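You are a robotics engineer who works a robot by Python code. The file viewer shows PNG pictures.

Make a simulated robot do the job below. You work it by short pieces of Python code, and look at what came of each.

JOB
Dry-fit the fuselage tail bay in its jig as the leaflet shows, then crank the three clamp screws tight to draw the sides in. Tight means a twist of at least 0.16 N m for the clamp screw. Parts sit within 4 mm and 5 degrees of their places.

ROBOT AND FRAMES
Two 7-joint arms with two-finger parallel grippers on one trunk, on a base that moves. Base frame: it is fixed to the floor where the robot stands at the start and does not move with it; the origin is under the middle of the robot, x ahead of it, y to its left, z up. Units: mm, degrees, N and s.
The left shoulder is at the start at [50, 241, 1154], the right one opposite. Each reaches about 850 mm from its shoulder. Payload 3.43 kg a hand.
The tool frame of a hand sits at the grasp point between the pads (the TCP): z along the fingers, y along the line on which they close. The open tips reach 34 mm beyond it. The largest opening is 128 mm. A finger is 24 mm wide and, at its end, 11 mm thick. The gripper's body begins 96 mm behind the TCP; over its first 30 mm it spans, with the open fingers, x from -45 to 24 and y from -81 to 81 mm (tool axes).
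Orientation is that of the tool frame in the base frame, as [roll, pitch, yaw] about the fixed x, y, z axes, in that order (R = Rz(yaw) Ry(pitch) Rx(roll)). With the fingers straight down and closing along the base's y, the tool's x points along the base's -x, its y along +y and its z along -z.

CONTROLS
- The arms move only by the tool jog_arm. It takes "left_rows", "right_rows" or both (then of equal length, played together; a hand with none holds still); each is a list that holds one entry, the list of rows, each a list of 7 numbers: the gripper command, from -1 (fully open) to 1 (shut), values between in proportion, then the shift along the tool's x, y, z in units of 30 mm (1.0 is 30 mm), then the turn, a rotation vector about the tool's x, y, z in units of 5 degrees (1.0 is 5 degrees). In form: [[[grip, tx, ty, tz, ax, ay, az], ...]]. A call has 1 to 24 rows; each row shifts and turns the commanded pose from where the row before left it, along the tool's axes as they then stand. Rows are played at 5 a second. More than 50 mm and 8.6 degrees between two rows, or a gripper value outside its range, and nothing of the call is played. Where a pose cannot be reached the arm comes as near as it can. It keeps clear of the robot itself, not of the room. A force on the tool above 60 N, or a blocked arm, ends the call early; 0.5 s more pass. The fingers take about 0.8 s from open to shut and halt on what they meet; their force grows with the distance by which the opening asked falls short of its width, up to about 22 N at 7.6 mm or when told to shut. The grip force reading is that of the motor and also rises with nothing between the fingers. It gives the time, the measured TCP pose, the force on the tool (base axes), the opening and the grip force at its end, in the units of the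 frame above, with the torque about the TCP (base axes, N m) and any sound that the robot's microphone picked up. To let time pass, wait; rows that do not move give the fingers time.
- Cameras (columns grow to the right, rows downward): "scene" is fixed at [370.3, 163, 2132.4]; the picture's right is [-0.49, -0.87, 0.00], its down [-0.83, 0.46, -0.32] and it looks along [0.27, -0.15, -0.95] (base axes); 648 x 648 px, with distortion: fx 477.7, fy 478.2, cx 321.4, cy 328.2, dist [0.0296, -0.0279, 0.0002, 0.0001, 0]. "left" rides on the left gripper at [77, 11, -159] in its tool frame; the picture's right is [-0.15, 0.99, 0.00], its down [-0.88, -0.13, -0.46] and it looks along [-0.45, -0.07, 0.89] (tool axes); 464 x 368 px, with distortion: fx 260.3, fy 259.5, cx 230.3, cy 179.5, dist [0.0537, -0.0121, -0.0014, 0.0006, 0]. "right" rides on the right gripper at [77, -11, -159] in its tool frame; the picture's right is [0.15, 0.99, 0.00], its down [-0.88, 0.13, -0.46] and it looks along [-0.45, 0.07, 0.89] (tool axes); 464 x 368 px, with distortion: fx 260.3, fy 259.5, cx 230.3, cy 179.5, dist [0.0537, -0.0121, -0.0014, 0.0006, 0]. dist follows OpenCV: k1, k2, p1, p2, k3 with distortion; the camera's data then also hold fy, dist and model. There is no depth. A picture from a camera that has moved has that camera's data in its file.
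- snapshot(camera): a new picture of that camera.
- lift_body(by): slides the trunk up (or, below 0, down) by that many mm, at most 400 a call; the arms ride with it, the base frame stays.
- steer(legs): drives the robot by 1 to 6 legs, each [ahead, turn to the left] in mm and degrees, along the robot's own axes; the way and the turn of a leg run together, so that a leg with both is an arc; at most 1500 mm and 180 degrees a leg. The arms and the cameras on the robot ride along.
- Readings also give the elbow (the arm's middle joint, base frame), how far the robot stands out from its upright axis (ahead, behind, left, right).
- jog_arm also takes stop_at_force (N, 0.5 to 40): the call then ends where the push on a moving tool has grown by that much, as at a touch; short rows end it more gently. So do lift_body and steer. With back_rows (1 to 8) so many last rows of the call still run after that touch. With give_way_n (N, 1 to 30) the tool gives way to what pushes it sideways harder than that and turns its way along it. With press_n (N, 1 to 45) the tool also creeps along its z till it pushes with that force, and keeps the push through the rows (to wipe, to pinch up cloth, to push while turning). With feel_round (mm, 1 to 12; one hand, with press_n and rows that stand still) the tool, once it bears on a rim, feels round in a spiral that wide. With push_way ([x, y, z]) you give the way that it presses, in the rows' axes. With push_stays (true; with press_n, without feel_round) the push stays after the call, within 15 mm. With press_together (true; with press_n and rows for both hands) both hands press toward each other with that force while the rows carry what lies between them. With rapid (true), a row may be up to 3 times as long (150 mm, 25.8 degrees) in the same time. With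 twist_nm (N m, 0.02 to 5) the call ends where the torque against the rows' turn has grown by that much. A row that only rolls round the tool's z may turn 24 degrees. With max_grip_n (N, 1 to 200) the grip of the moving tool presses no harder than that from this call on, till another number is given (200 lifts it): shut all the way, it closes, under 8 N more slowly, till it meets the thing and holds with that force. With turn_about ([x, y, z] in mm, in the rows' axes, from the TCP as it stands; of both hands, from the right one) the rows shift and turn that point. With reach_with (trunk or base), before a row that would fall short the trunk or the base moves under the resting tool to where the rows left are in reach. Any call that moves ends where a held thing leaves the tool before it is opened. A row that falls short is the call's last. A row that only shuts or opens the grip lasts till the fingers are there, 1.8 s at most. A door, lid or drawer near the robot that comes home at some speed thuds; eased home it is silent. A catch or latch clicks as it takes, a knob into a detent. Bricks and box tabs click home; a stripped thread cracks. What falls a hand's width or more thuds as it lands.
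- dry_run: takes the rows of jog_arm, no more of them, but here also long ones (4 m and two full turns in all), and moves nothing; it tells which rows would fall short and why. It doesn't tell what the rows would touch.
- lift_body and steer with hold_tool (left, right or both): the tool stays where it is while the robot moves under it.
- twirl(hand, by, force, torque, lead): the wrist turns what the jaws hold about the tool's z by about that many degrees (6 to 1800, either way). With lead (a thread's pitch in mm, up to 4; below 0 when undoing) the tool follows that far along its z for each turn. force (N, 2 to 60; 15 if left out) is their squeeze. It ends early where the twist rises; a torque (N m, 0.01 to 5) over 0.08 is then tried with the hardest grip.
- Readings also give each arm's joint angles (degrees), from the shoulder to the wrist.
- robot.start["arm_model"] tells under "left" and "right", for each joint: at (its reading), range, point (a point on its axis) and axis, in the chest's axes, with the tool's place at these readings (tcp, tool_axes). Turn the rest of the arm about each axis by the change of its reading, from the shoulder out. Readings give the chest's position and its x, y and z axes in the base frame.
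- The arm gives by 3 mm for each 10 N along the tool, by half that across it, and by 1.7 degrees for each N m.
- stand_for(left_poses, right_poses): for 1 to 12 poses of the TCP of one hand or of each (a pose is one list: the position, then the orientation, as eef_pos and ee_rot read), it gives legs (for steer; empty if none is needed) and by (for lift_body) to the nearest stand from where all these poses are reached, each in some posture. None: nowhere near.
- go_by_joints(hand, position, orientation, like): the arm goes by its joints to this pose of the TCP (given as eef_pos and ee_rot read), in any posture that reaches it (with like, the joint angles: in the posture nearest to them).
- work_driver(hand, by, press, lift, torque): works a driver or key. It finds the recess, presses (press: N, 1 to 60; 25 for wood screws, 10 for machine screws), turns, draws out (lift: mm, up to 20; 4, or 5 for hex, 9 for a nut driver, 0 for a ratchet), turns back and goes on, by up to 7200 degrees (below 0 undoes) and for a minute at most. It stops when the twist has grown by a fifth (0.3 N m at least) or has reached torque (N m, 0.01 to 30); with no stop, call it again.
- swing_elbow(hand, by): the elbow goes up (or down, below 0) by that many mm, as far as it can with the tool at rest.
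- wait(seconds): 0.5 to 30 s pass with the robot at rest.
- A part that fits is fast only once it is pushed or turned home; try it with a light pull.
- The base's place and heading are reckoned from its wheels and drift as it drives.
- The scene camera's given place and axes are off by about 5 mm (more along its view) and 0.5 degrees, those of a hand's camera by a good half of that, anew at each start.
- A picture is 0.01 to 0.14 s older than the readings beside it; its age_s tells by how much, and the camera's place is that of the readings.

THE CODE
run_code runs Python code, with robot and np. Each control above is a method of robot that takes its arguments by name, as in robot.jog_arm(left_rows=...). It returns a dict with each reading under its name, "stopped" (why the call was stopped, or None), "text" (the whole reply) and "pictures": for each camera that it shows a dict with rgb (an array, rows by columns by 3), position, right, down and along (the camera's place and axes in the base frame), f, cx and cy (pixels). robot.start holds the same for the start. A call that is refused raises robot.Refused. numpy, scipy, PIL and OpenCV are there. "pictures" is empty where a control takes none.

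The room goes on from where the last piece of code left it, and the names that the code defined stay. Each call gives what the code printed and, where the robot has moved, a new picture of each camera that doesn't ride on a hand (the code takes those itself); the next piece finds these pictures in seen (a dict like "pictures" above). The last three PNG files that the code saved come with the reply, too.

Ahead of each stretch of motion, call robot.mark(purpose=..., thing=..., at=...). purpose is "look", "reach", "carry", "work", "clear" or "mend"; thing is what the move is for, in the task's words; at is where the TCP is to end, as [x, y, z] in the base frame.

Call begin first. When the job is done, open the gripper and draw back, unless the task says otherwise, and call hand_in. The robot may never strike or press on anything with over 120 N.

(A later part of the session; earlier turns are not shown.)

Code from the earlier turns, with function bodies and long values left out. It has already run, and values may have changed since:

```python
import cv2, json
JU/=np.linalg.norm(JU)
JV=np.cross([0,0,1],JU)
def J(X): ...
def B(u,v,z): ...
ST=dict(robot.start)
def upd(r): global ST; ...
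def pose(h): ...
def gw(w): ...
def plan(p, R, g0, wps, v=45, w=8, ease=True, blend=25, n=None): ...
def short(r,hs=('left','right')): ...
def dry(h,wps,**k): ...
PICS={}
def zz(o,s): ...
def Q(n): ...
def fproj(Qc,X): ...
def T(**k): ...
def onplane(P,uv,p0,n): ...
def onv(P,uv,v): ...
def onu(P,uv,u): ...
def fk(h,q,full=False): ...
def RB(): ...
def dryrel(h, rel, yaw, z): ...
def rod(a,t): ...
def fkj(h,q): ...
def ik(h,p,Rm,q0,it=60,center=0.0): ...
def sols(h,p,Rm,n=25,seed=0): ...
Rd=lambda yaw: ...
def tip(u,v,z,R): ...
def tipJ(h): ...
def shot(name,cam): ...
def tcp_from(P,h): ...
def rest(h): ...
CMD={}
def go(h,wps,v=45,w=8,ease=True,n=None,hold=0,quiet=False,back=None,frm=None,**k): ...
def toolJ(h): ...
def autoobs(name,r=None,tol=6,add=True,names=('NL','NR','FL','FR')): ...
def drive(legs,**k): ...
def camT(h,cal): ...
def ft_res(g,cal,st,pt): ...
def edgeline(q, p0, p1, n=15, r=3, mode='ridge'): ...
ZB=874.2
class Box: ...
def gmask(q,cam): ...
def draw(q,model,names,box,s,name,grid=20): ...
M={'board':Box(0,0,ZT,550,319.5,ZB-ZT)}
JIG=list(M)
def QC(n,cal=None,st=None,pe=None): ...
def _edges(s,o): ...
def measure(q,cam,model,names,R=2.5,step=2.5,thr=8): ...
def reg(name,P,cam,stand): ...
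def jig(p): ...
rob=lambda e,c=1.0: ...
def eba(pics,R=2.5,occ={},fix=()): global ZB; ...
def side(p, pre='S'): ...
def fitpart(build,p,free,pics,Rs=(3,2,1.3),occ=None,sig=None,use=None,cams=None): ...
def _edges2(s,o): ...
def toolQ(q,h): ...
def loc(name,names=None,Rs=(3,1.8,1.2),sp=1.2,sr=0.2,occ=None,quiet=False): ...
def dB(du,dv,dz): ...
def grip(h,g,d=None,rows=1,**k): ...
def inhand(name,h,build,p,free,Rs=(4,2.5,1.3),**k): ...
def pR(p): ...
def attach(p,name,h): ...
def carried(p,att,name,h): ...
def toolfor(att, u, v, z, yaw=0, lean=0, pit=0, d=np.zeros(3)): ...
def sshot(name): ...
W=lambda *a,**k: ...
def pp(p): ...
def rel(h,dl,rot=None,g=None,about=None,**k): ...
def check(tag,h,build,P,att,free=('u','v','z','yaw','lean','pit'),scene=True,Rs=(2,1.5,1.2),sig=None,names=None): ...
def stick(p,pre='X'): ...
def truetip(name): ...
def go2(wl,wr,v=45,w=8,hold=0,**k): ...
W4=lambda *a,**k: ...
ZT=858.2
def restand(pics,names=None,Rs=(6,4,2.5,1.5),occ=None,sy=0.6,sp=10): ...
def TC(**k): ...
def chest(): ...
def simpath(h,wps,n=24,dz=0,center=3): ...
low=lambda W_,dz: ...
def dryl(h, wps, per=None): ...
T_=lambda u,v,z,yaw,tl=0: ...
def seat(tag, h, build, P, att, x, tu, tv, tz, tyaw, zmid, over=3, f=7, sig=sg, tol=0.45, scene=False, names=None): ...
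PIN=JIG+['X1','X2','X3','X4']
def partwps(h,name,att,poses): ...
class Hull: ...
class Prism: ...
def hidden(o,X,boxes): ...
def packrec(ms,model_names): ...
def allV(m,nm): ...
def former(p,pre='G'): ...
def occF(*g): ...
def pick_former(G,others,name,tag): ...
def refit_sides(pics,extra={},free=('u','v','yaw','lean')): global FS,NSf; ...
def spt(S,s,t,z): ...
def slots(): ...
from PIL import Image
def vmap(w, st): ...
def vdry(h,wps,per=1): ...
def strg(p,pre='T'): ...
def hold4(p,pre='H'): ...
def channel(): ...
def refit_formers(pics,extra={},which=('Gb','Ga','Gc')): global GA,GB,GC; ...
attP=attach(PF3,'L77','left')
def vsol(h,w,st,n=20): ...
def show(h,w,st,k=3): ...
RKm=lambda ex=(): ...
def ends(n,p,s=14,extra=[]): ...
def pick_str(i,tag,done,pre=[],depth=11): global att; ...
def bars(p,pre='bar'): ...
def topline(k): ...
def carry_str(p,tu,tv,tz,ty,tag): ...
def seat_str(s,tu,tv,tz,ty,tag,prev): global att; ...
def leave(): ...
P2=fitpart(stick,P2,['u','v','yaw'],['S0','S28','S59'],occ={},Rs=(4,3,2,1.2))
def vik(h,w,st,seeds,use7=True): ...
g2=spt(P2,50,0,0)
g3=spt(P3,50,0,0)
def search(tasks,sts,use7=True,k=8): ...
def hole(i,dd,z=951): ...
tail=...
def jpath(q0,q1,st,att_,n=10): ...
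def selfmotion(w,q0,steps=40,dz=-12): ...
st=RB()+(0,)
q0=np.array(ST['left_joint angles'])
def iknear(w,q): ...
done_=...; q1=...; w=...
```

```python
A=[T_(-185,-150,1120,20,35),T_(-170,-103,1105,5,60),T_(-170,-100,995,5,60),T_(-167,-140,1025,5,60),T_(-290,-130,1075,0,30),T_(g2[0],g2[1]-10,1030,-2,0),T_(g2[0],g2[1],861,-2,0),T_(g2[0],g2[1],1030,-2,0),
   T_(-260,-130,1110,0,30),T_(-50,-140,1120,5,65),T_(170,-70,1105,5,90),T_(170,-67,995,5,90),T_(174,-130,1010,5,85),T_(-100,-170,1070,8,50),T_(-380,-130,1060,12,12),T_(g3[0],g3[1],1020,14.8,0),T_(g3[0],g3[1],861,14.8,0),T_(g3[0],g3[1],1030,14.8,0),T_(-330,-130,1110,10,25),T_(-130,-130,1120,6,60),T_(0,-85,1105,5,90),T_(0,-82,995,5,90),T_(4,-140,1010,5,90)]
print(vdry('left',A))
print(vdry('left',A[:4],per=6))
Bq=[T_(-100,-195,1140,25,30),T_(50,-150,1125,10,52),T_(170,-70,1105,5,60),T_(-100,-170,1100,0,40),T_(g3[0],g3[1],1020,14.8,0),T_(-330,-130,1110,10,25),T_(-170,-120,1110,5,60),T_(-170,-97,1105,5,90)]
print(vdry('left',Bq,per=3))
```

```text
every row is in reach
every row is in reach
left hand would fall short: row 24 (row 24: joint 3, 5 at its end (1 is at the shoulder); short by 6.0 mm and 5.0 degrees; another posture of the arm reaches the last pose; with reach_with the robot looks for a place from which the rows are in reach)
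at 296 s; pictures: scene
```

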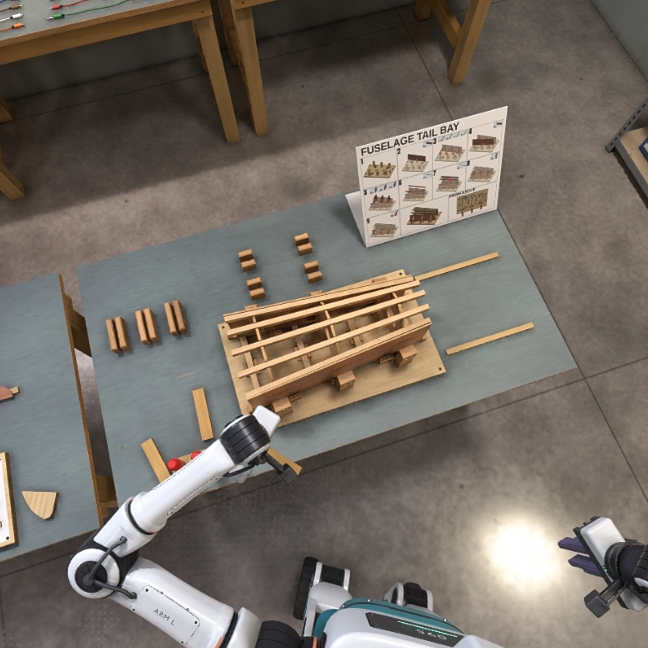

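```python
for k in ['n1','n2','n3','g1a','g1b','g2a','g2b','g3a','g3b']:
    V=M[k].geo();print(k,V.min(0).round(1),V.max(0).round(1),V.mean(0).round(1))
c=[]
for n in PICS:
    if n[0]=='S' or not n[1:].rstrip('ab').isdigit() or int(n[1:].rstrip('ab'))>38: continue
    q=QC(n)
    for i,u_ in enumerate((-170,0,170)):
        X=np.array([u_+1.5,-96+u_*.0875,885.]);dv=X-q['position']
        if dv@q['along']>0.75*np.linalg.norm(dv):
            uv=fproj(q,X)[0]
            if 15<uv[0]<450 and 15<uv[1]<215 and dv[1]<10 and not(185<uv[0]<275 and uv[1]>125): c.append((round(np.linalg.norm(dv)),n,i,uv.round(),dv.round()))
c.sort(key=lambda x:x[0]);print(c[:10])
ims=[]
for _,n,i,uv,_ in c[:8]:
    bx=(int(uv[0])-40,int(uv[1])-35,int(uv[0])+40,int(uv[1])+35);im=draw(QC(n),{k:M[k] for k in JIG},['n%d'%(i+1),'g%da'%(i+1),'g%db'%(i+1)],bx,5,None);cv2.putText(im,n,(150,340),0,.6,(255,255,255),1);ims.append(im)
while len(ims)<8: ims.append(ims[0]*0)
Image.fromarray(np.vstack([np.hstack(ims[:4]),np.hstack(ims[4:])])).save('a.png')
```

```text
n1 [-187.9 -139.4  875.7] [-146.  -112.1  973.1] [-167.  -125.8  924.4]
n2 [ -17.8 -124.5  875.7] [ 24.  -97.2 973.1] [   3.1 -110.9  924.4]
n3 [ 152.2 -109.7  875.7] [194.1 -82.4 973.1] [173.2 -96.  924.4]
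g1a [-198.6 -114.7  875.7] [-187.4  -99.8  894.6] [-193.  -107.2  887.8]
g1b [-152.9 -110.7  875.7] [-141.7  -95.8  894.6] [-147.3 -103.2  887.8]
g2a [-28.4 -99.8 875.7] [-17.2 -84.9 894.6] [-22.8 -92.4 887.8]
g2b [ 17.3 -95.8 875.7] [ 28.5 -80.9 894.6] [ 22.9 -88.4 887.8]
g3a [141.8 -84.9 875.7] [153.  -70.  894.6] [147.4 -77.5 887.8]
g3b [187.5 -80.9 875.7] [198.7 -66.  894.6] [193.1 -73.5 887.8]
[(198, 'L33b', 0, array([133.,  62.]), array([  63.,    3., -188.])), (206, 'L33a', 0, array([138.,  60.]), array([  62.,    2., -196.])), (215, 'L32', 0, array([140.,  65.]), array([  64.,    5., -205.])), (355, 'L10', 1, array([397.,  79.]), array([ -74., -168., -304.])), (371, 'L8', 1, array([377.,  76.]), array([ -73., -158., -327.])), (373, 'L9', 1, array([385.,  77.]), array([ -74., -167., -326.])), (397, 'L34', 0, array([132.,  42.]), array([ 104.,  -62., -378.])), (400, 'L27', 1, array([259.,  34.]), array([ -36.,  -15., -399.])), (421, 'L27', 2, array([128.,  30.]), array([ 134.,   -0., -399.])), (430, 'L10', 0, array([402., 206.]), array([-244., -183., -304.]))]
at 296 s; pictures: a.png
```

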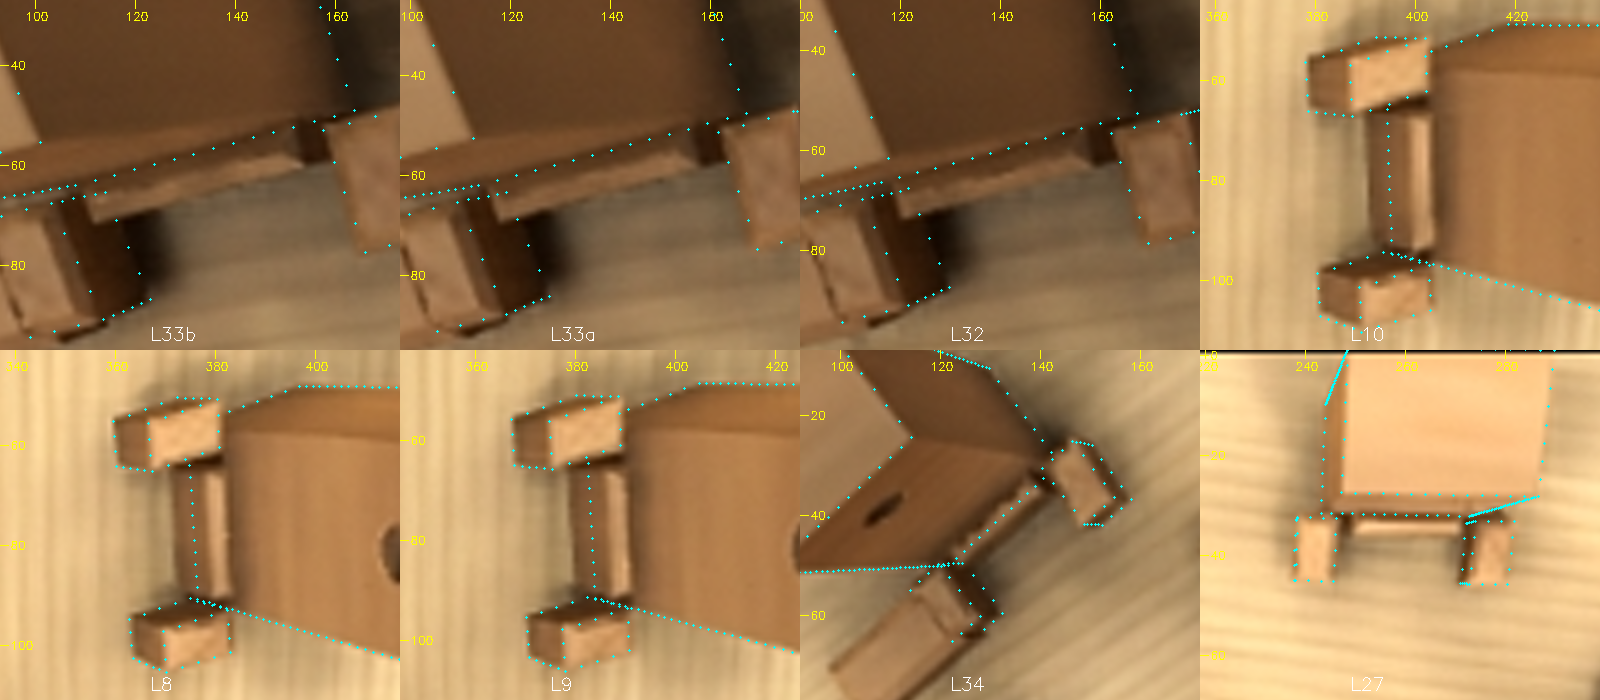

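```python
def padU(p,pre='P'): return stick({**p,'L':29.4,'w':11.8,'h':134.3},pre)
def upatt(a): return a[0]+a[1]@[-67.15,0,5.9],a[1]@np.array([[0,0,1],[-1,0,0],[0,-1,0.]])
nrm=np.array([-np.sin(np.radians(5)),np.cos(np.radians(5))])
PT_=[np.array(x) for x in[(-170.4,-102.0),(-0.2,-87.2),(170,-72.3)]]
att=upatt(attP);d=np.zeros(3)
pu,pv=PT_[0]-3*nrm
wps=[T_(-195,-180,1122,22,32),W(pu+2,pv-25,995,5),W(pu,pv,987,5)]
p,R=pose('left')
for pp_,RR,_ in plan(p,R,1,wps,v=35,w=7):
    tR=np.array([JU,JV,[0,0,1]])@RR.as_matrix();c=J(pp_)+tR@att[0];print((J(pp_)+34*tR[:,2]).round(),c.round())
tx=dry('left',wps,n=12);print(tx)
if tx.startswith('every'):
    robot.mark(purpose='carry',thing='first pad',at=list(W(*PT_[0],ZB,5)[0]))
    go('left',wps,v=35,w=7)
    P0=dict(u=0,v=0,z=0,yaw=5,lean=0,pit=0)
    sgp=dict(u=1,v=1,z=1,pit=.5,yaw=.5,lean=1)
    a103,d=check('103','left',padU,P0,att,sig=sgp,names=PIN+['Np','TN'])
    draw(QC('L103'),{**M,**padU(a103)},list(M)+['P'],(0,0,464,368),2.5,'a.png')
    draw(QC('S103'),{**M,**padU(a103)},['P','n1','Np'],(230,360,330,440),10,'b.png')
```

```text
[-235. -216. 1102.] [-176. -287. 1032.]
[-227. -209. 1106.] [-176. -277. 1027.]
[-219. -201. 1110.] [-176. -265. 1024.]
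[-210. -193. 1114.] [-176. -253. 1021.]
[-201. -185. 1119.] [-175. -239. 1020.]
[-193. -177. 1121.] [-175. -223. 1017.]
[-188. -166. 1118.] [-175. -204. 1010.]
[-183. -156. 1116.] [-174. -184. 1004.]
[-178. -146. 1114.] [-172. -164. 1000.]
[-172. -137. 1112.] [-170. -143.  996.]
[-169. -120. 1107.] [-169. -119.  991.]
[-170. -106. 1103.] [-170. -105.  987.]
every row is in reach
t=298.7 stopped=None
 left J=[-168.02 -134.32 1120.5 ] rot=[-179.2, 59.7, 175.9] F=[0.8, 0.4, -0.3] T=[0.0, 0.0, -0.01] w=29.0 gf=22.1 q=[117.6, 61.4, -117.7, 135.8, -140.1, 97.7, -71.8] 
  tip [-170.78 -105.31 1102.85] err [-0.71  0.6   0.28] rot [-0.23  0.39 -0.12] settle [-0.49 -0.23 -0.46] cmd-meas before None
   ["left joints allow a turn about the tool's z of: [110.0, -270.0]"]
L103 n 154 med 0.21 true tip [-169.73 -105.21 1101.9 ] true-reckoned [ 1.05  0.1  -0.95] rot [-0.11  0.01 -0.1 ]
carried u=-169.08 v=-105.32 z=986.15 yaw=4.77 lean=-0.48 pit=-0.24
{'L103': (85, 0.33), 'S103': (16, 0.16)}
u=-169.10(0.40) v=-105.72(0.89) z=985.44(0.18) yaw=4.76(0.50) lean=-0.59(0.44) pit=-0.28(0.26)
at 299 s; pictures: scene, a.png, b.png
```

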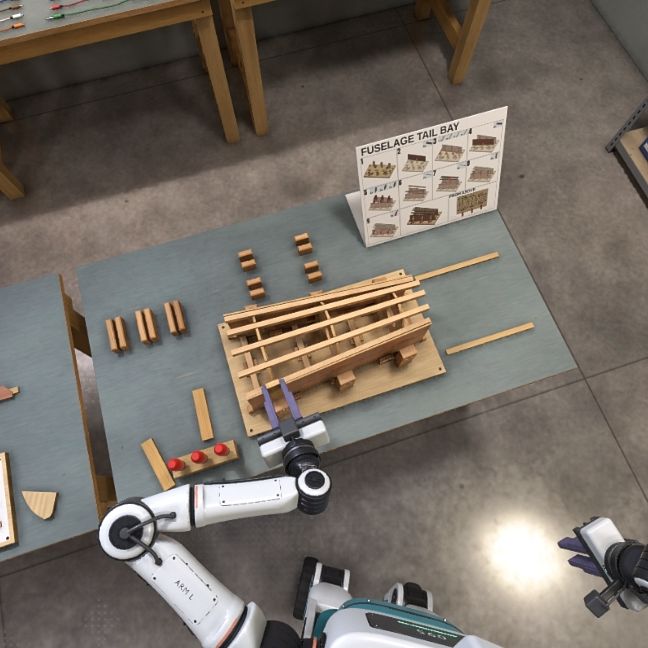

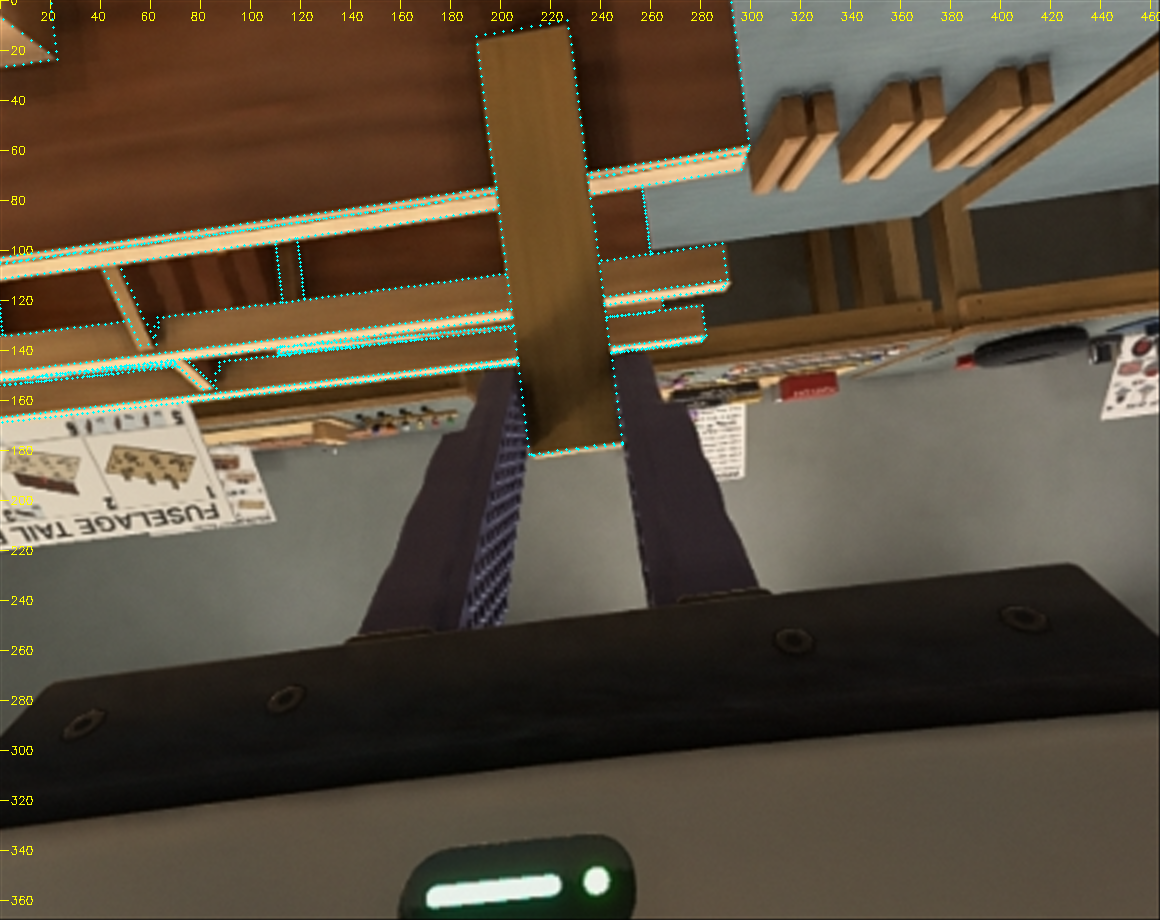

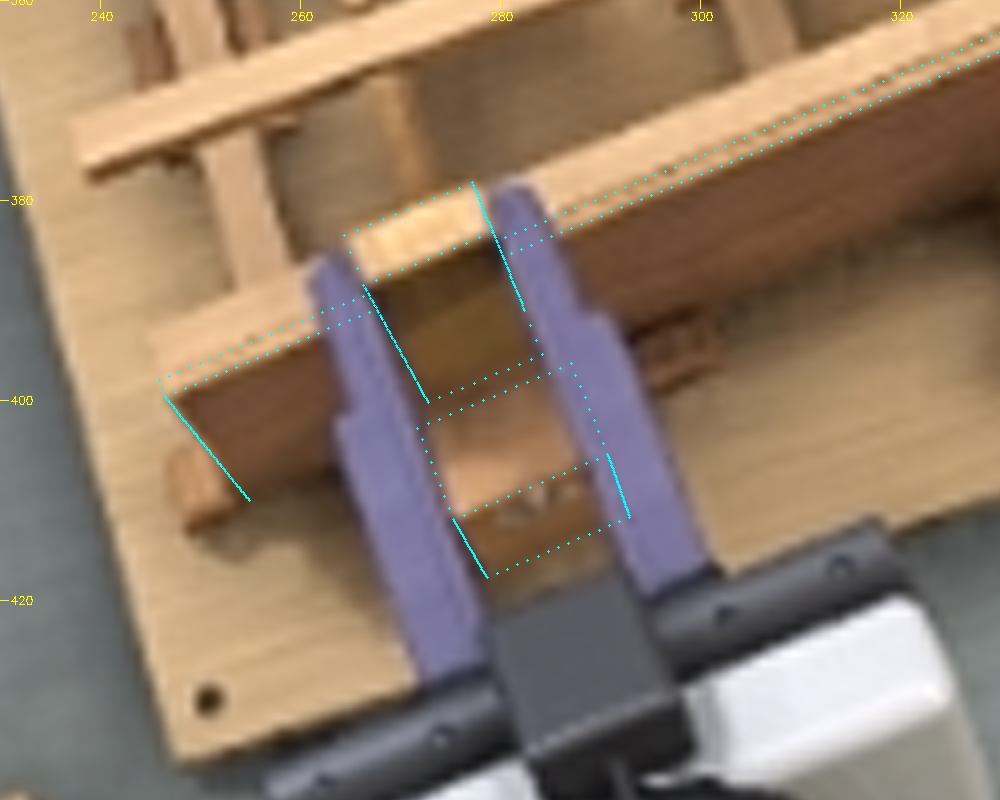

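```python
def seat_pad(i,a,prev,tag):
    global att
    P=PT_[i]
    wps=partwps('left',prev,att,[(*(P-2*nrm),977,5),(*(P-0.8*nrm),903,5)])
    r=go('left',wps,v=5,ease=False,stop_at_force=3)
    a1,_=check(tag+'a','left',padU,a,att,sig=sgp,names=PIN+['Np','TN'])
    if r['stopped']: return a1
    wps=partwps('left','L'+tag+'a',att,[(*P,899,5),(*P,ZB-3,5)])
    r=go('left',wps,v=3.2,ease=False,stop_at_force=4)
    a2,_=check(tag+'b','left',padU,a1,att,sig=sgp,names=PIN+['Np','TN'])
    draw(QC('L'+tag+'b'),{**M,**padU(a2)},list(M)+['P'],(0,0,464,368),2.5,'a.png')
    c=fproj(QC('S'+tag+'b'),np.r_[P,950])[0].astype(int)
    draw(QC('S'+tag+'b'),{**M,**padU(a2)},['P','n%d'%(i+1),'Np'],(c[0]-40,c[1]-30,c[0]+40,c[1]+30),10,'b.png')
    return a2
a104=seat_pad(0,a103,'L103','104')
```

```text
t=302.4 stopped=None
 left J=[-168.17 -132.82 1037.8 ] rot=[179.6, 60.4, 174.9] F=[0.4, -0.2, 0.2] T=[0.03, 0.0, -0.03] w=29.0 gf=21.7 q=[105.7, 58.3, -125.4, 133.5, -154.6, 95.6, -61.6] 
  tip [-172.48 -102.97 1020.28] err [-0.98  0.65  0.43] rot [ 0.28 -0.34 -0.13] settle [-1.81  0.39 -0.73] cmd-meas before [ 0.71 -0.6  -0.28]
   ["left joints allow a turn about the tool's z of: [120.0, -250.0]"]
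L104a n 260 med 0.32 true tip [-170.68 -103.43 1019.8 ] true-reckoned [ 1.8  -0.46 -0.48] rot [-0.14  0.11 -0.11]
carried u=-171.47 v=-102.10 z=904.06 yaw=4.86 lean=0.29 pit=0.41
{'L104a': (46, 0.4), 'S104a': (12, 0.17)}
u=-171.58(0.71) v=-102.39(0.91) z=903.37(0.19) yaw=4.86(0.50) lean=0.09(0.47) pit=0.46(0.34)
t=305.1 stopped=stopped in row 10 (left hand): the force on the tool changed by as much as was asked; the commanded pose now lies on the row's line, as far along as the tool got
 left J=[-167.72 -132.45 1011.  ] rot=[-179.5, 60.3, 176.0] F=[0.0, 1.2, -0.6] T=[0.02, -0.01, 0.02] w=29.0 gf=22.1 q=[101.5, 56.6, -126.7, 131.5, -158.0, 95.1, -58.0] 
  tip [-171.93 -102.29  994.02] err [0.42 0.01 4.99] rot [-0.05 -0.19  0.16] settle [-1.69  0.72 -0.14] cmd-meas before [ 0.98 -0.65 -0.43]
   ["left joints allow a turn about the tool's z of: [120.0, -240.0]", "stopped in row 10 (left hand): the force on the tool changed by as much as was asked; the commanded pose now lies on the row's line, as far along as the tool got"]
L104b n 257 med 0.27 true tip [-170.19 -103.34  992.7 ] true-reckoned [ 1.75 -1.05 -1.32] rot [-0.14  0.03 -0.07]
carried u=-169.91 v=-102.12 z=876.96 yaw=5.20 lean=0.19 pit=-0.11
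{'L104b': (40, 0.43), 'S104b': (10, 0.07)}
u=-169.91(0.72) v=-101.81(0.91) z=876.82(0.22) yaw=5.21(0.50) lean=0.57(0.47) pit=-0.07(0.34)
at 305 s; pictures: scene, a.png, b.png
```

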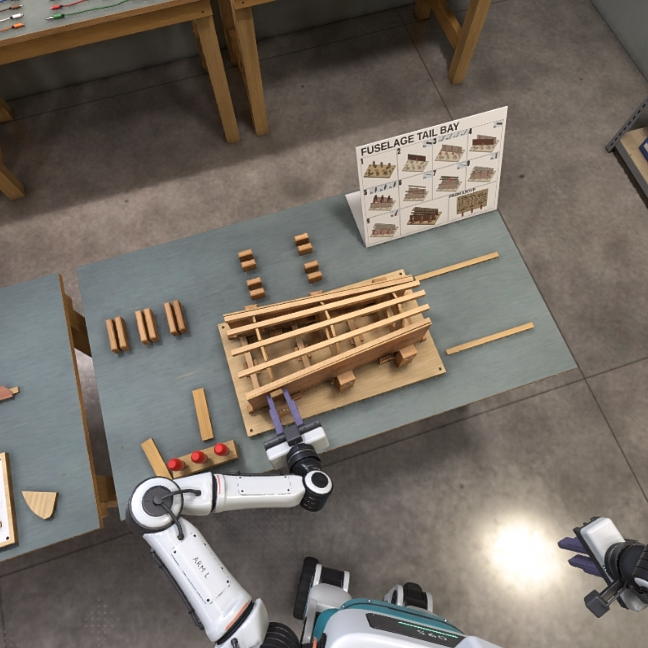

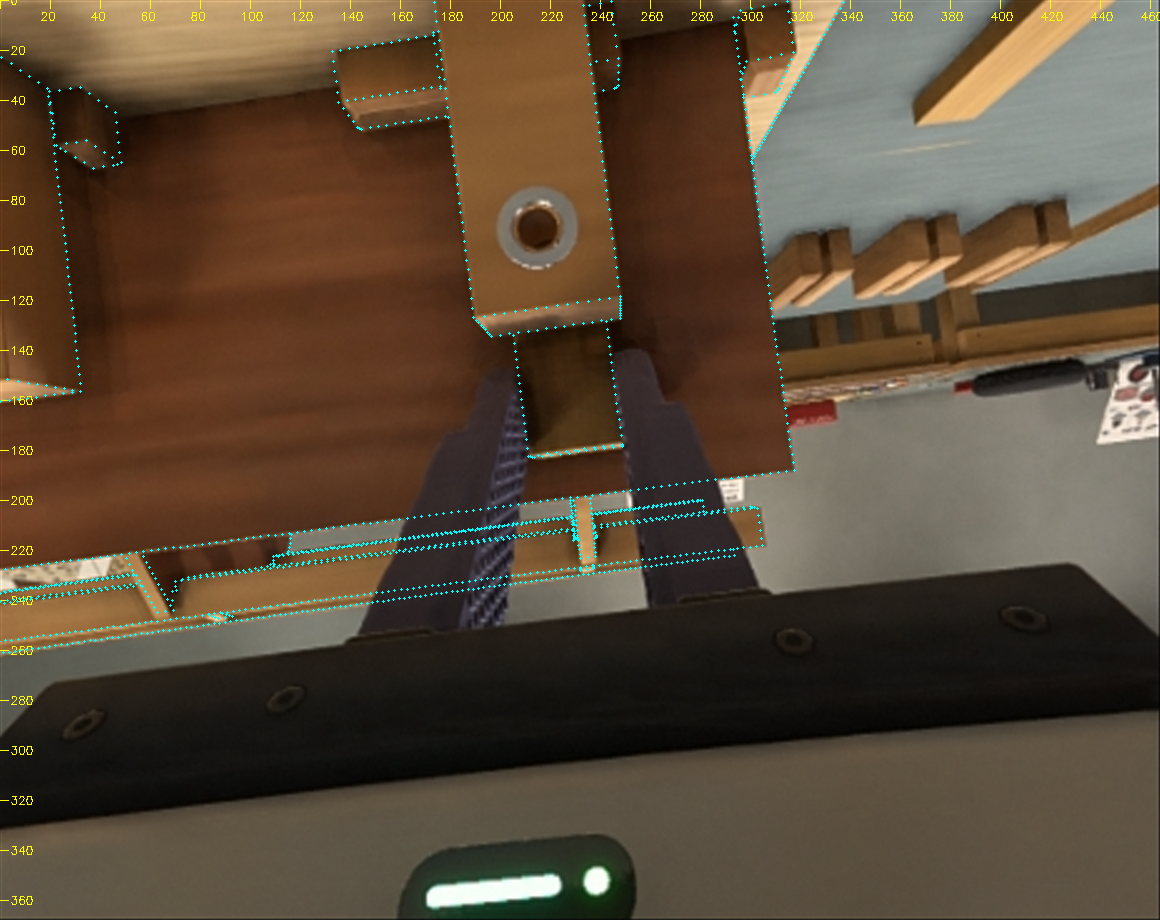

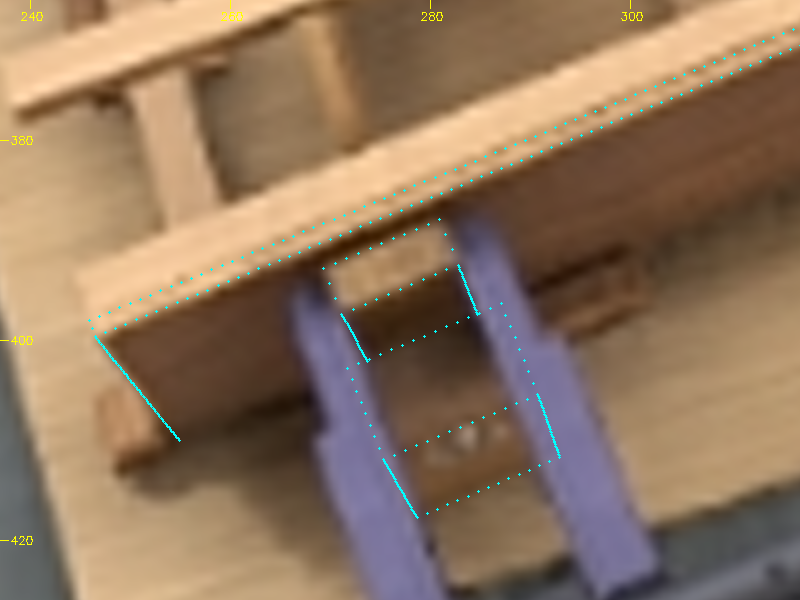

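```python
PA={**a104,'z':ZB};M.update(padU(PA,'P1'))
def to_pad(P,pre,tag):
    g=spt(P,P['L']/2-16,0,0);yw=P['yaw']-90
    wps=pre+[T_(g[0],g[1]-12,1030,yw)+(gw(48),),T_(g[0],g[1]-2,885,yw)]
    tx=dry('left',wps,n=24);print(tx)
    if not tx.startswith('every'): return
    robot.mark(purpose='reach',thing='pad',at=list(B(g[0],g[1],895)))
    go('left',wps,v=42,w=8)
    n='L'+tag;shot(n,'left');autoobs(n);loc(n,names=PIN+['Np'])
    p1=fitpart(stick,P,['u','v','yaw','z'],[n],occ={},Rs=(5,3,2,1.2),sig=dict(z=1.2))
    draw(QC(n),{**M,**stick(p1)},list(M)+['X'],(0,0,464,368),2.5,'a.png')
    return p1
robot.mark(purpose='clear',thing='first pad',at=list(T_(-168,-150,1022,5,60)[0]))
grip('left',gw(44))
p,R=pose('left')
P2a=to_pad(P2,[(p-48*R.apply([0,0,1]),R),T_(-290,-135,1075,0,30)],'105')
```

```text
t=305.8 stopped=None
 left J=[-167.82 -132.46 1010.9 ] rot=[-179.5, 60.3, 176.0] F=[-0.1, -0.7, -0.6] T=[-0.05, 0.01, -0.01] w=43.8 gf=0.0 q=[101.5, 56.6, -126.7, 131.5, -158.0, 95.1, -58.0] tip [-170.34 -103.04  994.06]
every row is in reach
t=309.1 stopped=None
 left J=[-369.54  -17.19  917.7 ] rot=[-179.7, -0.1, 168.5] F=[-0.3, 0.6, -0.5] T=[-0.04, -0.02, 0.0] w=47.6 gf=0.0 q=[98.6, 64.0, -120.7, 56.5, -73.4, 73.3, -162.3] 
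  tip [-370.29  -15.4   883.36] err [ 0.01  1.25 -1.64] rot [-0.31  0.22  0.05] settle [-0.95  1.89 -0.34] cmd-meas before [0.02 0.   0.15]
   ["left joints allow a turn about the tool's z of: [10.0, -330.0]"]
L105 []
L105 n 261 med 0.37 true tip [-367.58  -16.28  881.36] true-reckoned [ 2.72 -0.88 -2.01] rot [-0.14 -0.05 -0.03]
{'L105': (122, 0.08)}
u=-372.17(0.08) v=-66.48(0.40) yaw=88.12(0.11) z=856.90(0.72)
at 309 s; pictures: scene, a.png
```

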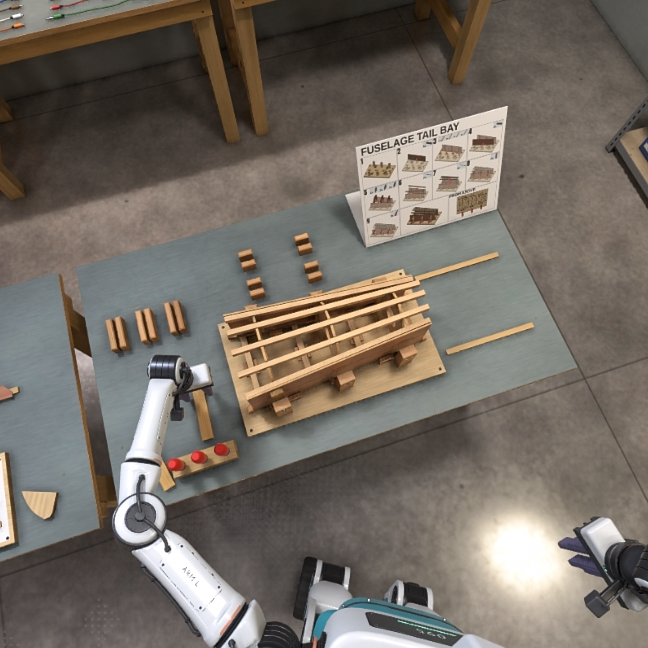

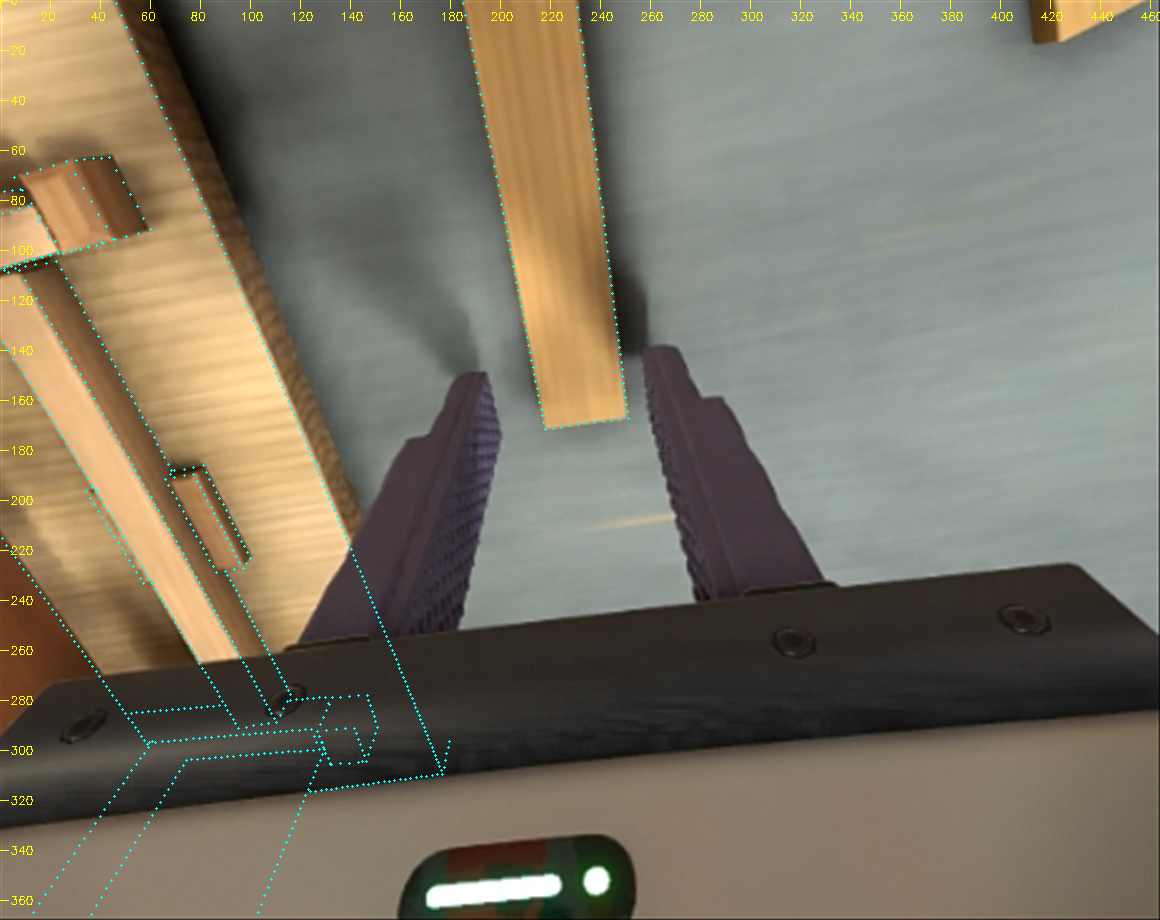

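```python
def grab_pad(p1,prev,tag):
    global att
    g=spt(p1,p1['L']/2-16,0,0);zt=(p1['z']+ZT)/2+3
    e=np.array([g[0],g[1],zt])-truetip(prev);print(e)
    rel('left',[(e[0],e[1],e[2]*.5),e],g=gw(42),v=5,ease=False,stop_at_force=3)
    grip('left',1.0)
    n='L'+tag;shot(n,'left');autoobs(n);loc(n,names=PIN+['Np'])
    p2=fitpart(stick,p1,['u','v','yaw','z'],[n],occ={},Rs=(4,3,2,1.2),sig=dict(z=1.2))
    a=attach(p2,n,'left');print(a);att=upatt(a)
    draw(QC(n),{**M,**stick(p2)},list(M)+['X'],(0,0,464,368),2.5,'a.png')
    return p2
P2b=grab_pad(P2a,'L105','106')
d=np.zeros(3);pu,pv=PT_[2]-3*nrm;t0=tipJ('left')
wps=[T_(t0[0],t0[1]-4,900,-2,0),T_(-365,-50,1020,-2,5),T_(-300,-135,1105,0,28),T_(-80,-165,1120,4,62),W(pu-30,pv-40,995,5,0),W(pu,pv,987,5)]
p,R=pose('left')
for pp_,RR,_ in plan(p,R,1,wps,v=42,w=7):
    tR=np.array([JU,JV,[0,0,1]])@RR.as_matrix();c=J(pp_)+tR@att[0];print((J(pp_)+34*tR[:,2]).round(),c.round())
print(dry('left',wps,n=24))
```

```text
[ -2.91   0.92 -20.81]
t=310.4 stopped=None
 left J=[-371.8   -17.67  895.9 ] rot=[-179.7, -0.2, 168.6] F=[0.3, 0.6, -0.4] T=[-0.02, -0.03, -0.01] w=41.6 gf=0.0 q=[95.4, 63.5, -120.3, 55.2, -72.5, 70.9, -163.1] 
  tip [-372.41  -17.67  863.81] err [ 0.83 -3.08  1.25] rot [ 0.08  0.17 -0.01] settle [-0.79  0.21  1.9 ] cmd-meas before [-0.01 -1.25  1.64]
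   ["left joints allow a turn about the tool's z of: [10.0, -340.0]"]
t=311.7 stopped=None
 left J=[-371.62  -17.54  896.  ] rot=[-179.7, -0.1, 168.6] F=[0.0, -0.1, -1.1] T=[-0.03, 0.01, 0.0] w=29.0 gf=22.4 q=[95.4, 63.5, -120.3, 55.2, -72.5, 70.9, -163.1] tip [-371.44  -17.6   862.  ]
L106 []
L106 n 175 med 0.36 true tip [-371.71  -16.8   862.55] true-reckoned [ 0.46  0.77 -1.38] rot [ 0.05  0.13 -0.08]
{'L106': (95, 0.1)}
u=-373.34(0.11) v=-65.86(0.44) yaw=88.02(0.16) z=858.42(0.72)
(array([49.06, -0.15, 38.37]), array([[-1.,  0.,  0.],
       [ 0.,  1., -0.],
       [-0., -0., -1.]]))
[-371.  -20.  884.] [-375. -136.  885.]
[-370.  -27.  924.] [-374. -143.  923.]
[-368.  -36.  963.] [-372. -153.  959.]
[-366.  -46. 1002.] [-370. -162.  995.]
[-355.  -63. 1033.] [-358. -178. 1017.]
[-337.  -87. 1056.] [-339. -199. 1027.]
[-318. -111. 1081.] [-319. -220. 1039.]
[-300. -135. 1105.] [-299. -238. 1051.]
[-260. -140. 1107.] [-259. -237. 1043.]
[-221. -145. 1109.] [-219. -234. 1035.]
[-182. -150. 1112.] [-179. -231. 1029.]
[-142. -156. 1115.] [-139. -227. 1024.]
[-103. -161. 1118.] [ -99. -223. 1020.]
[ -64. -161. 1119.] [ -60. -213. 1015.]
[ -25. -151. 1118.] [ -21. -194. 1010.]
[  15. -142. 1116.] [  17. -175. 1005.]
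[  54. -133. 1114.] [  56. -156. 1001.]
[  93. -124. 1113.] [  94. -138.  998.]
[ 132. -115. 1112.] [ 133. -119.  995.]
[ 159.  -88. 1106.] [159. -90. 990.]
[ 170.  -74. 1103.] [170. -75. 987.]
every row is in reach
at 312 s; pictures: scene, a.png
```

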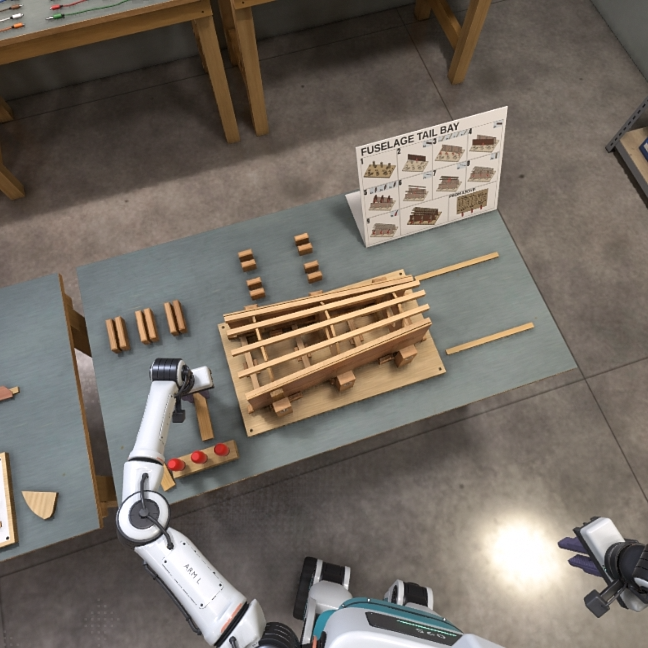

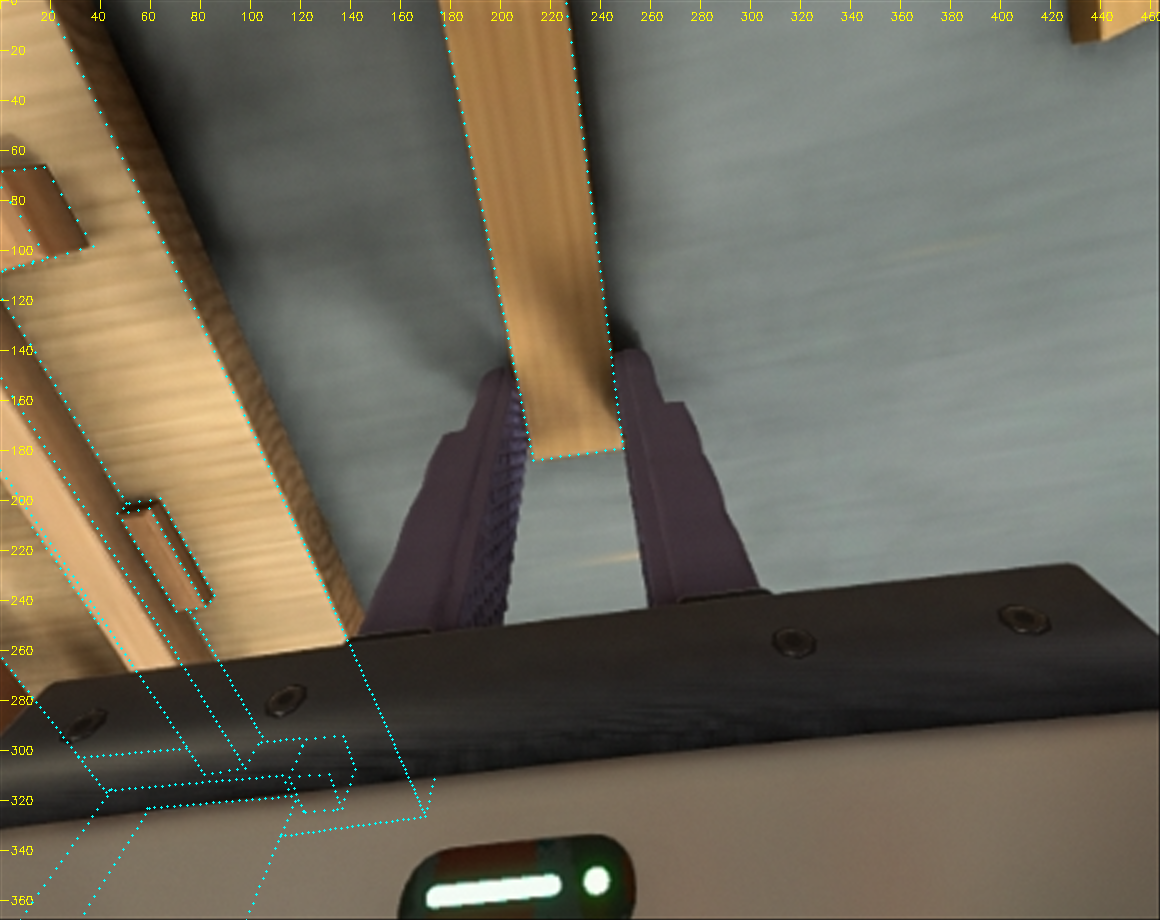

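```python
wps=[T_(t0[0],t0[1]-2,900,-2,0),T_(-368,-24,1015,-2,1),T_(-300,-125,1105,0,25),T_(-80,-165,1120,4,62),W(pu-30,pv-40,995,5,0),W(pu,pv-1,987,5)]
tx=dry('left',wps,n=24);print(tx)
if tx.startswith('every'):
    robot.mark(purpose='carry',thing='second pad',at=list(W(*PT_[2],ZB,5)[0]))
    go('left',wps,v=40,w=7)
    a107,d=check('107','left',padU,P0,att,sig=sgp,names=PIN+['Np','TN'])
    draw(QC('L107'),{**M,**padU(a107)},list(M)+['P'],(0,0,464,368),2.5,'a.png')
    c=fproj(QC('S107'),np.r_[PT_[2],1030])[0].astype(int)
    draw(QC('S107'),{**M,**padU(a107)},['P','n3','Np'],(c[0]-50,c[1]-40,c[0]+50,c[1]+40),10,'b.png')
```

```text
every row is in reach
t=316.7 stopped=None
 left J=[ 171.48 -108.59 1100.5 ] rot=[100.9, 89.7, 95.9] F=[-0.8, 0.0, 0.4] T=[0.01, -0.02, -0.02] w=29.0 gf=21.9 q=[97.8, -13.3, -132.1, 60.6, -144.0, 95.6, -57.9] 
  tip [ 168.42  -73.95 1099.15] err [-1.8   0.57 -4.16] rot [ 0.16 -0.14 -0.31] settle [-0.38  0.75 -1.26] cmd-meas before [-1.06  3.   -1.38]
   ["left joints allow a turn about the tool's z of: [60.0, -240.0]"]
L107 n 42 med 0.16 true tip [ 170.13  -74.21 1098.24] true-reckoned [ 1.71 -0.26 -0.91] rot [-0.07  0.06 -0.13]
carried u=169.87 v=-75.89 z=982.01 yaw=4.56 lean=0.06 pit=0.23
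{'L107': (85, 0.2), 'S107': (19, 0.42)}
u=169.62(0.35) v=-75.94(0.87) z=980.65(0.44) yaw=4.51(0.49) lean=0.45(0.51) pit=0.37(0.26)
at 317 s; pictures: scene, a.png, b.png
```

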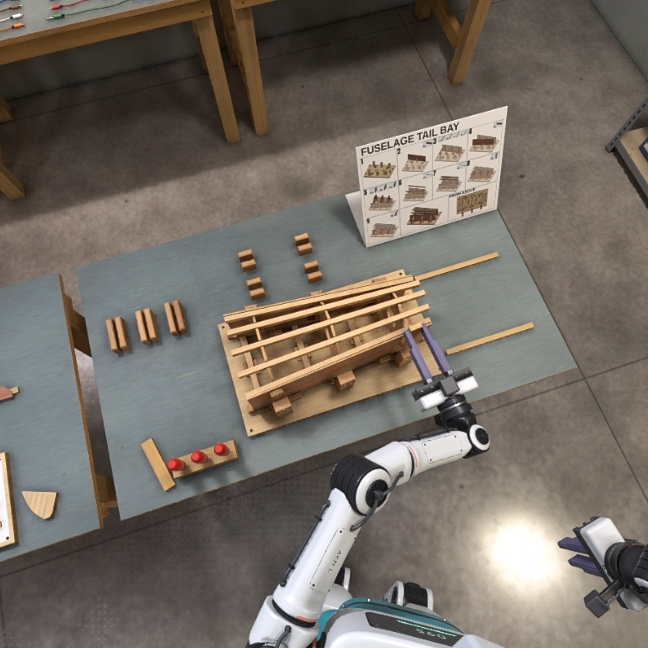

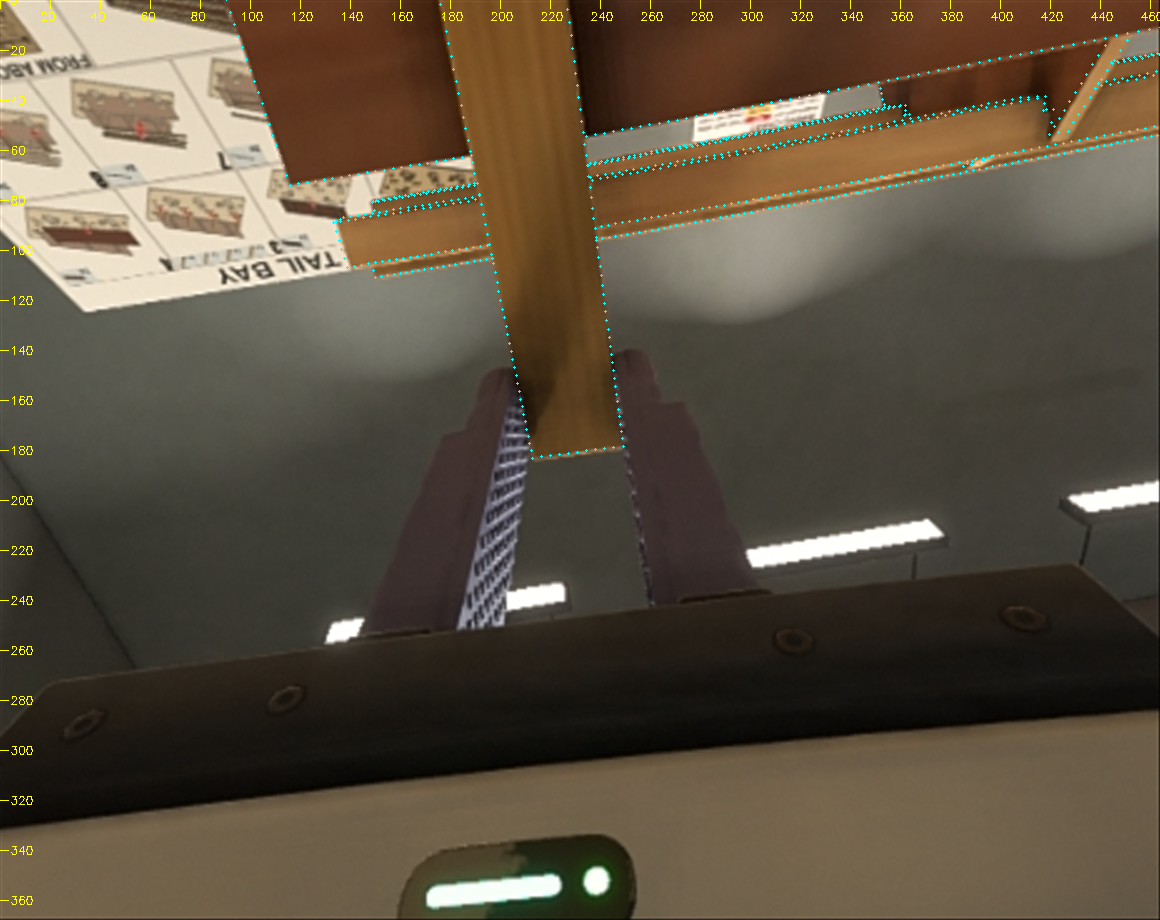

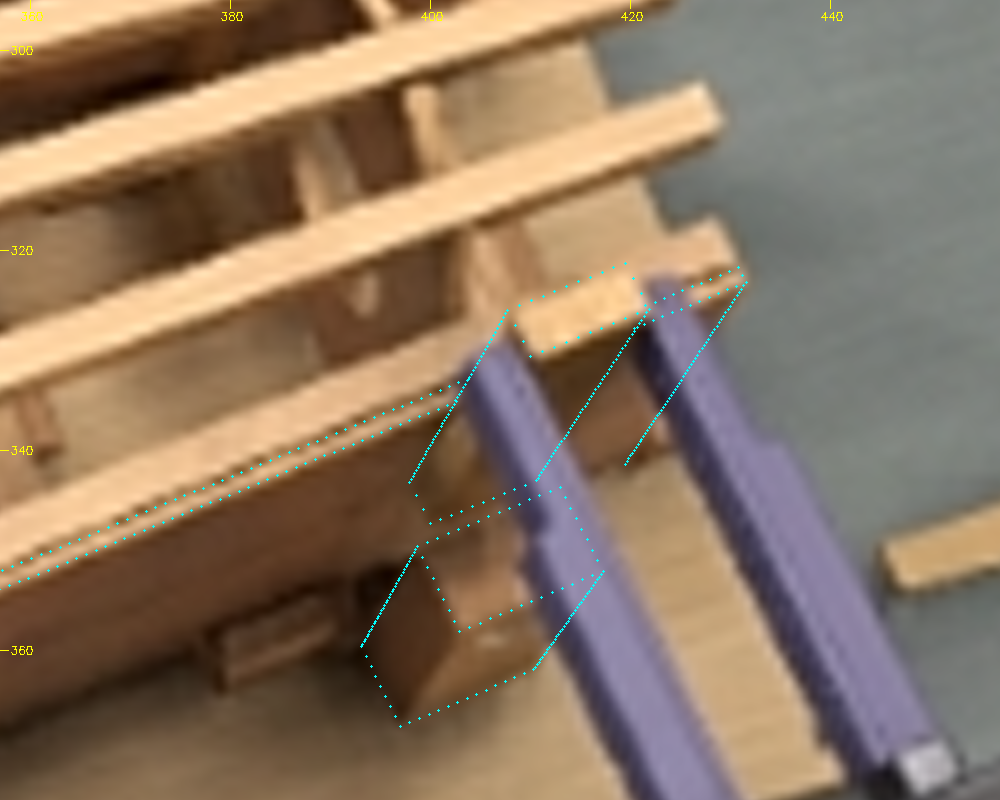

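```python
a108=seat_pad(2,a107,'L107','108')
```

```text
t=320.4 stopped=None
 left J=[ 171.94 -105.27 1022.2 ] rot=[99.8, 89.6, 95.4] F=[0.2, 0.4, 0.3] T=[-0.05, 0.01, 0.02] w=29.0 gf=21.9 q=[84.1, -16.4, -134.3, 47.5, -150.4, 92.7, -56.0] 
  tip [ 168.21  -70.37 1021.26] err [0.13 0.72 1.1 ] rot [ 0.34 -0.06  0.08] settle [-0.74  1.03 -0.84] cmd-meas before [ 1.8  -0.57  4.16]
   ["left joints allow a turn about the tool's z of: [40.0, -230.0]"]
L108a n 56 med 0.18 true tip [ 168.29  -70.1  1020.31] true-reckoned [ 0.08  0.27 -0.95] rot [-0.05 -0.02 -0.02]
carried u=167.98 v=-71.79 z=904.08 yaw=5.19 lean=0.06 pit=0.26
{'L108a': (30, 0.16), 'S108a': (6, 0.57)}
u=168.04(0.73) v=-71.37(0.93) z=904.30(0.61) yaw=5.16(0.50) lean=-0.88(0.60) pit=0.30(0.35)
t=321.8 stopped=stopped in row 5 (left hand): the force on the tool changed by as much as was asked; the commanded pose now lies on the row's line, as far along as the tool got
 left J=[ 175.06 -104.55 1013.6 ] rot=[-153.3, 89.7, -157.8] F=[0.2, 0.0, 1.0] T=[0.02, 0.03, 0.01] w=29.0 gf=21.9 q=[82.6, -17.4, -134.7, 44.7, -150.6, 91.6, -55.9] 
  tip [ 171.    -69.77 1015.19] err [ 1.42  1.06 25.36] rot [-0.21  0.1   0.2 ] settle [-1.07  0.91  1.77] cmd-meas before [-0.13 -0.72 -1.1 ]
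   ["left joints allow a turn about the tool's z of: [10.0, -230.0]", "stopped in row 5 (left hand): the force on the tool changed by as much as was asked; the commanded pose now lies on the row's line, as far along as the tool got"]
L108b n 45 med 0.19 true tip [ 170.93  -69.37 1013.42] true-reckoned [-0.07  0.4  -1.77] rot [-0.11 -0.05 -0.01]
carried u=171.67 v=-71.37 z=897.20 yaw=5.21 lean=-0.14 pit=-0.24
{'L108b': (26, 0.17), 'S108b': (5, 0.52)}
u=171.72(0.74) v=-71.37(0.93) z=896.42(0.58) yaw=5.23(0.50) lean=-0.06(0.59) pit=-0.15(0.35)
at 322 s; pictures: scene, a.png, b.png
```

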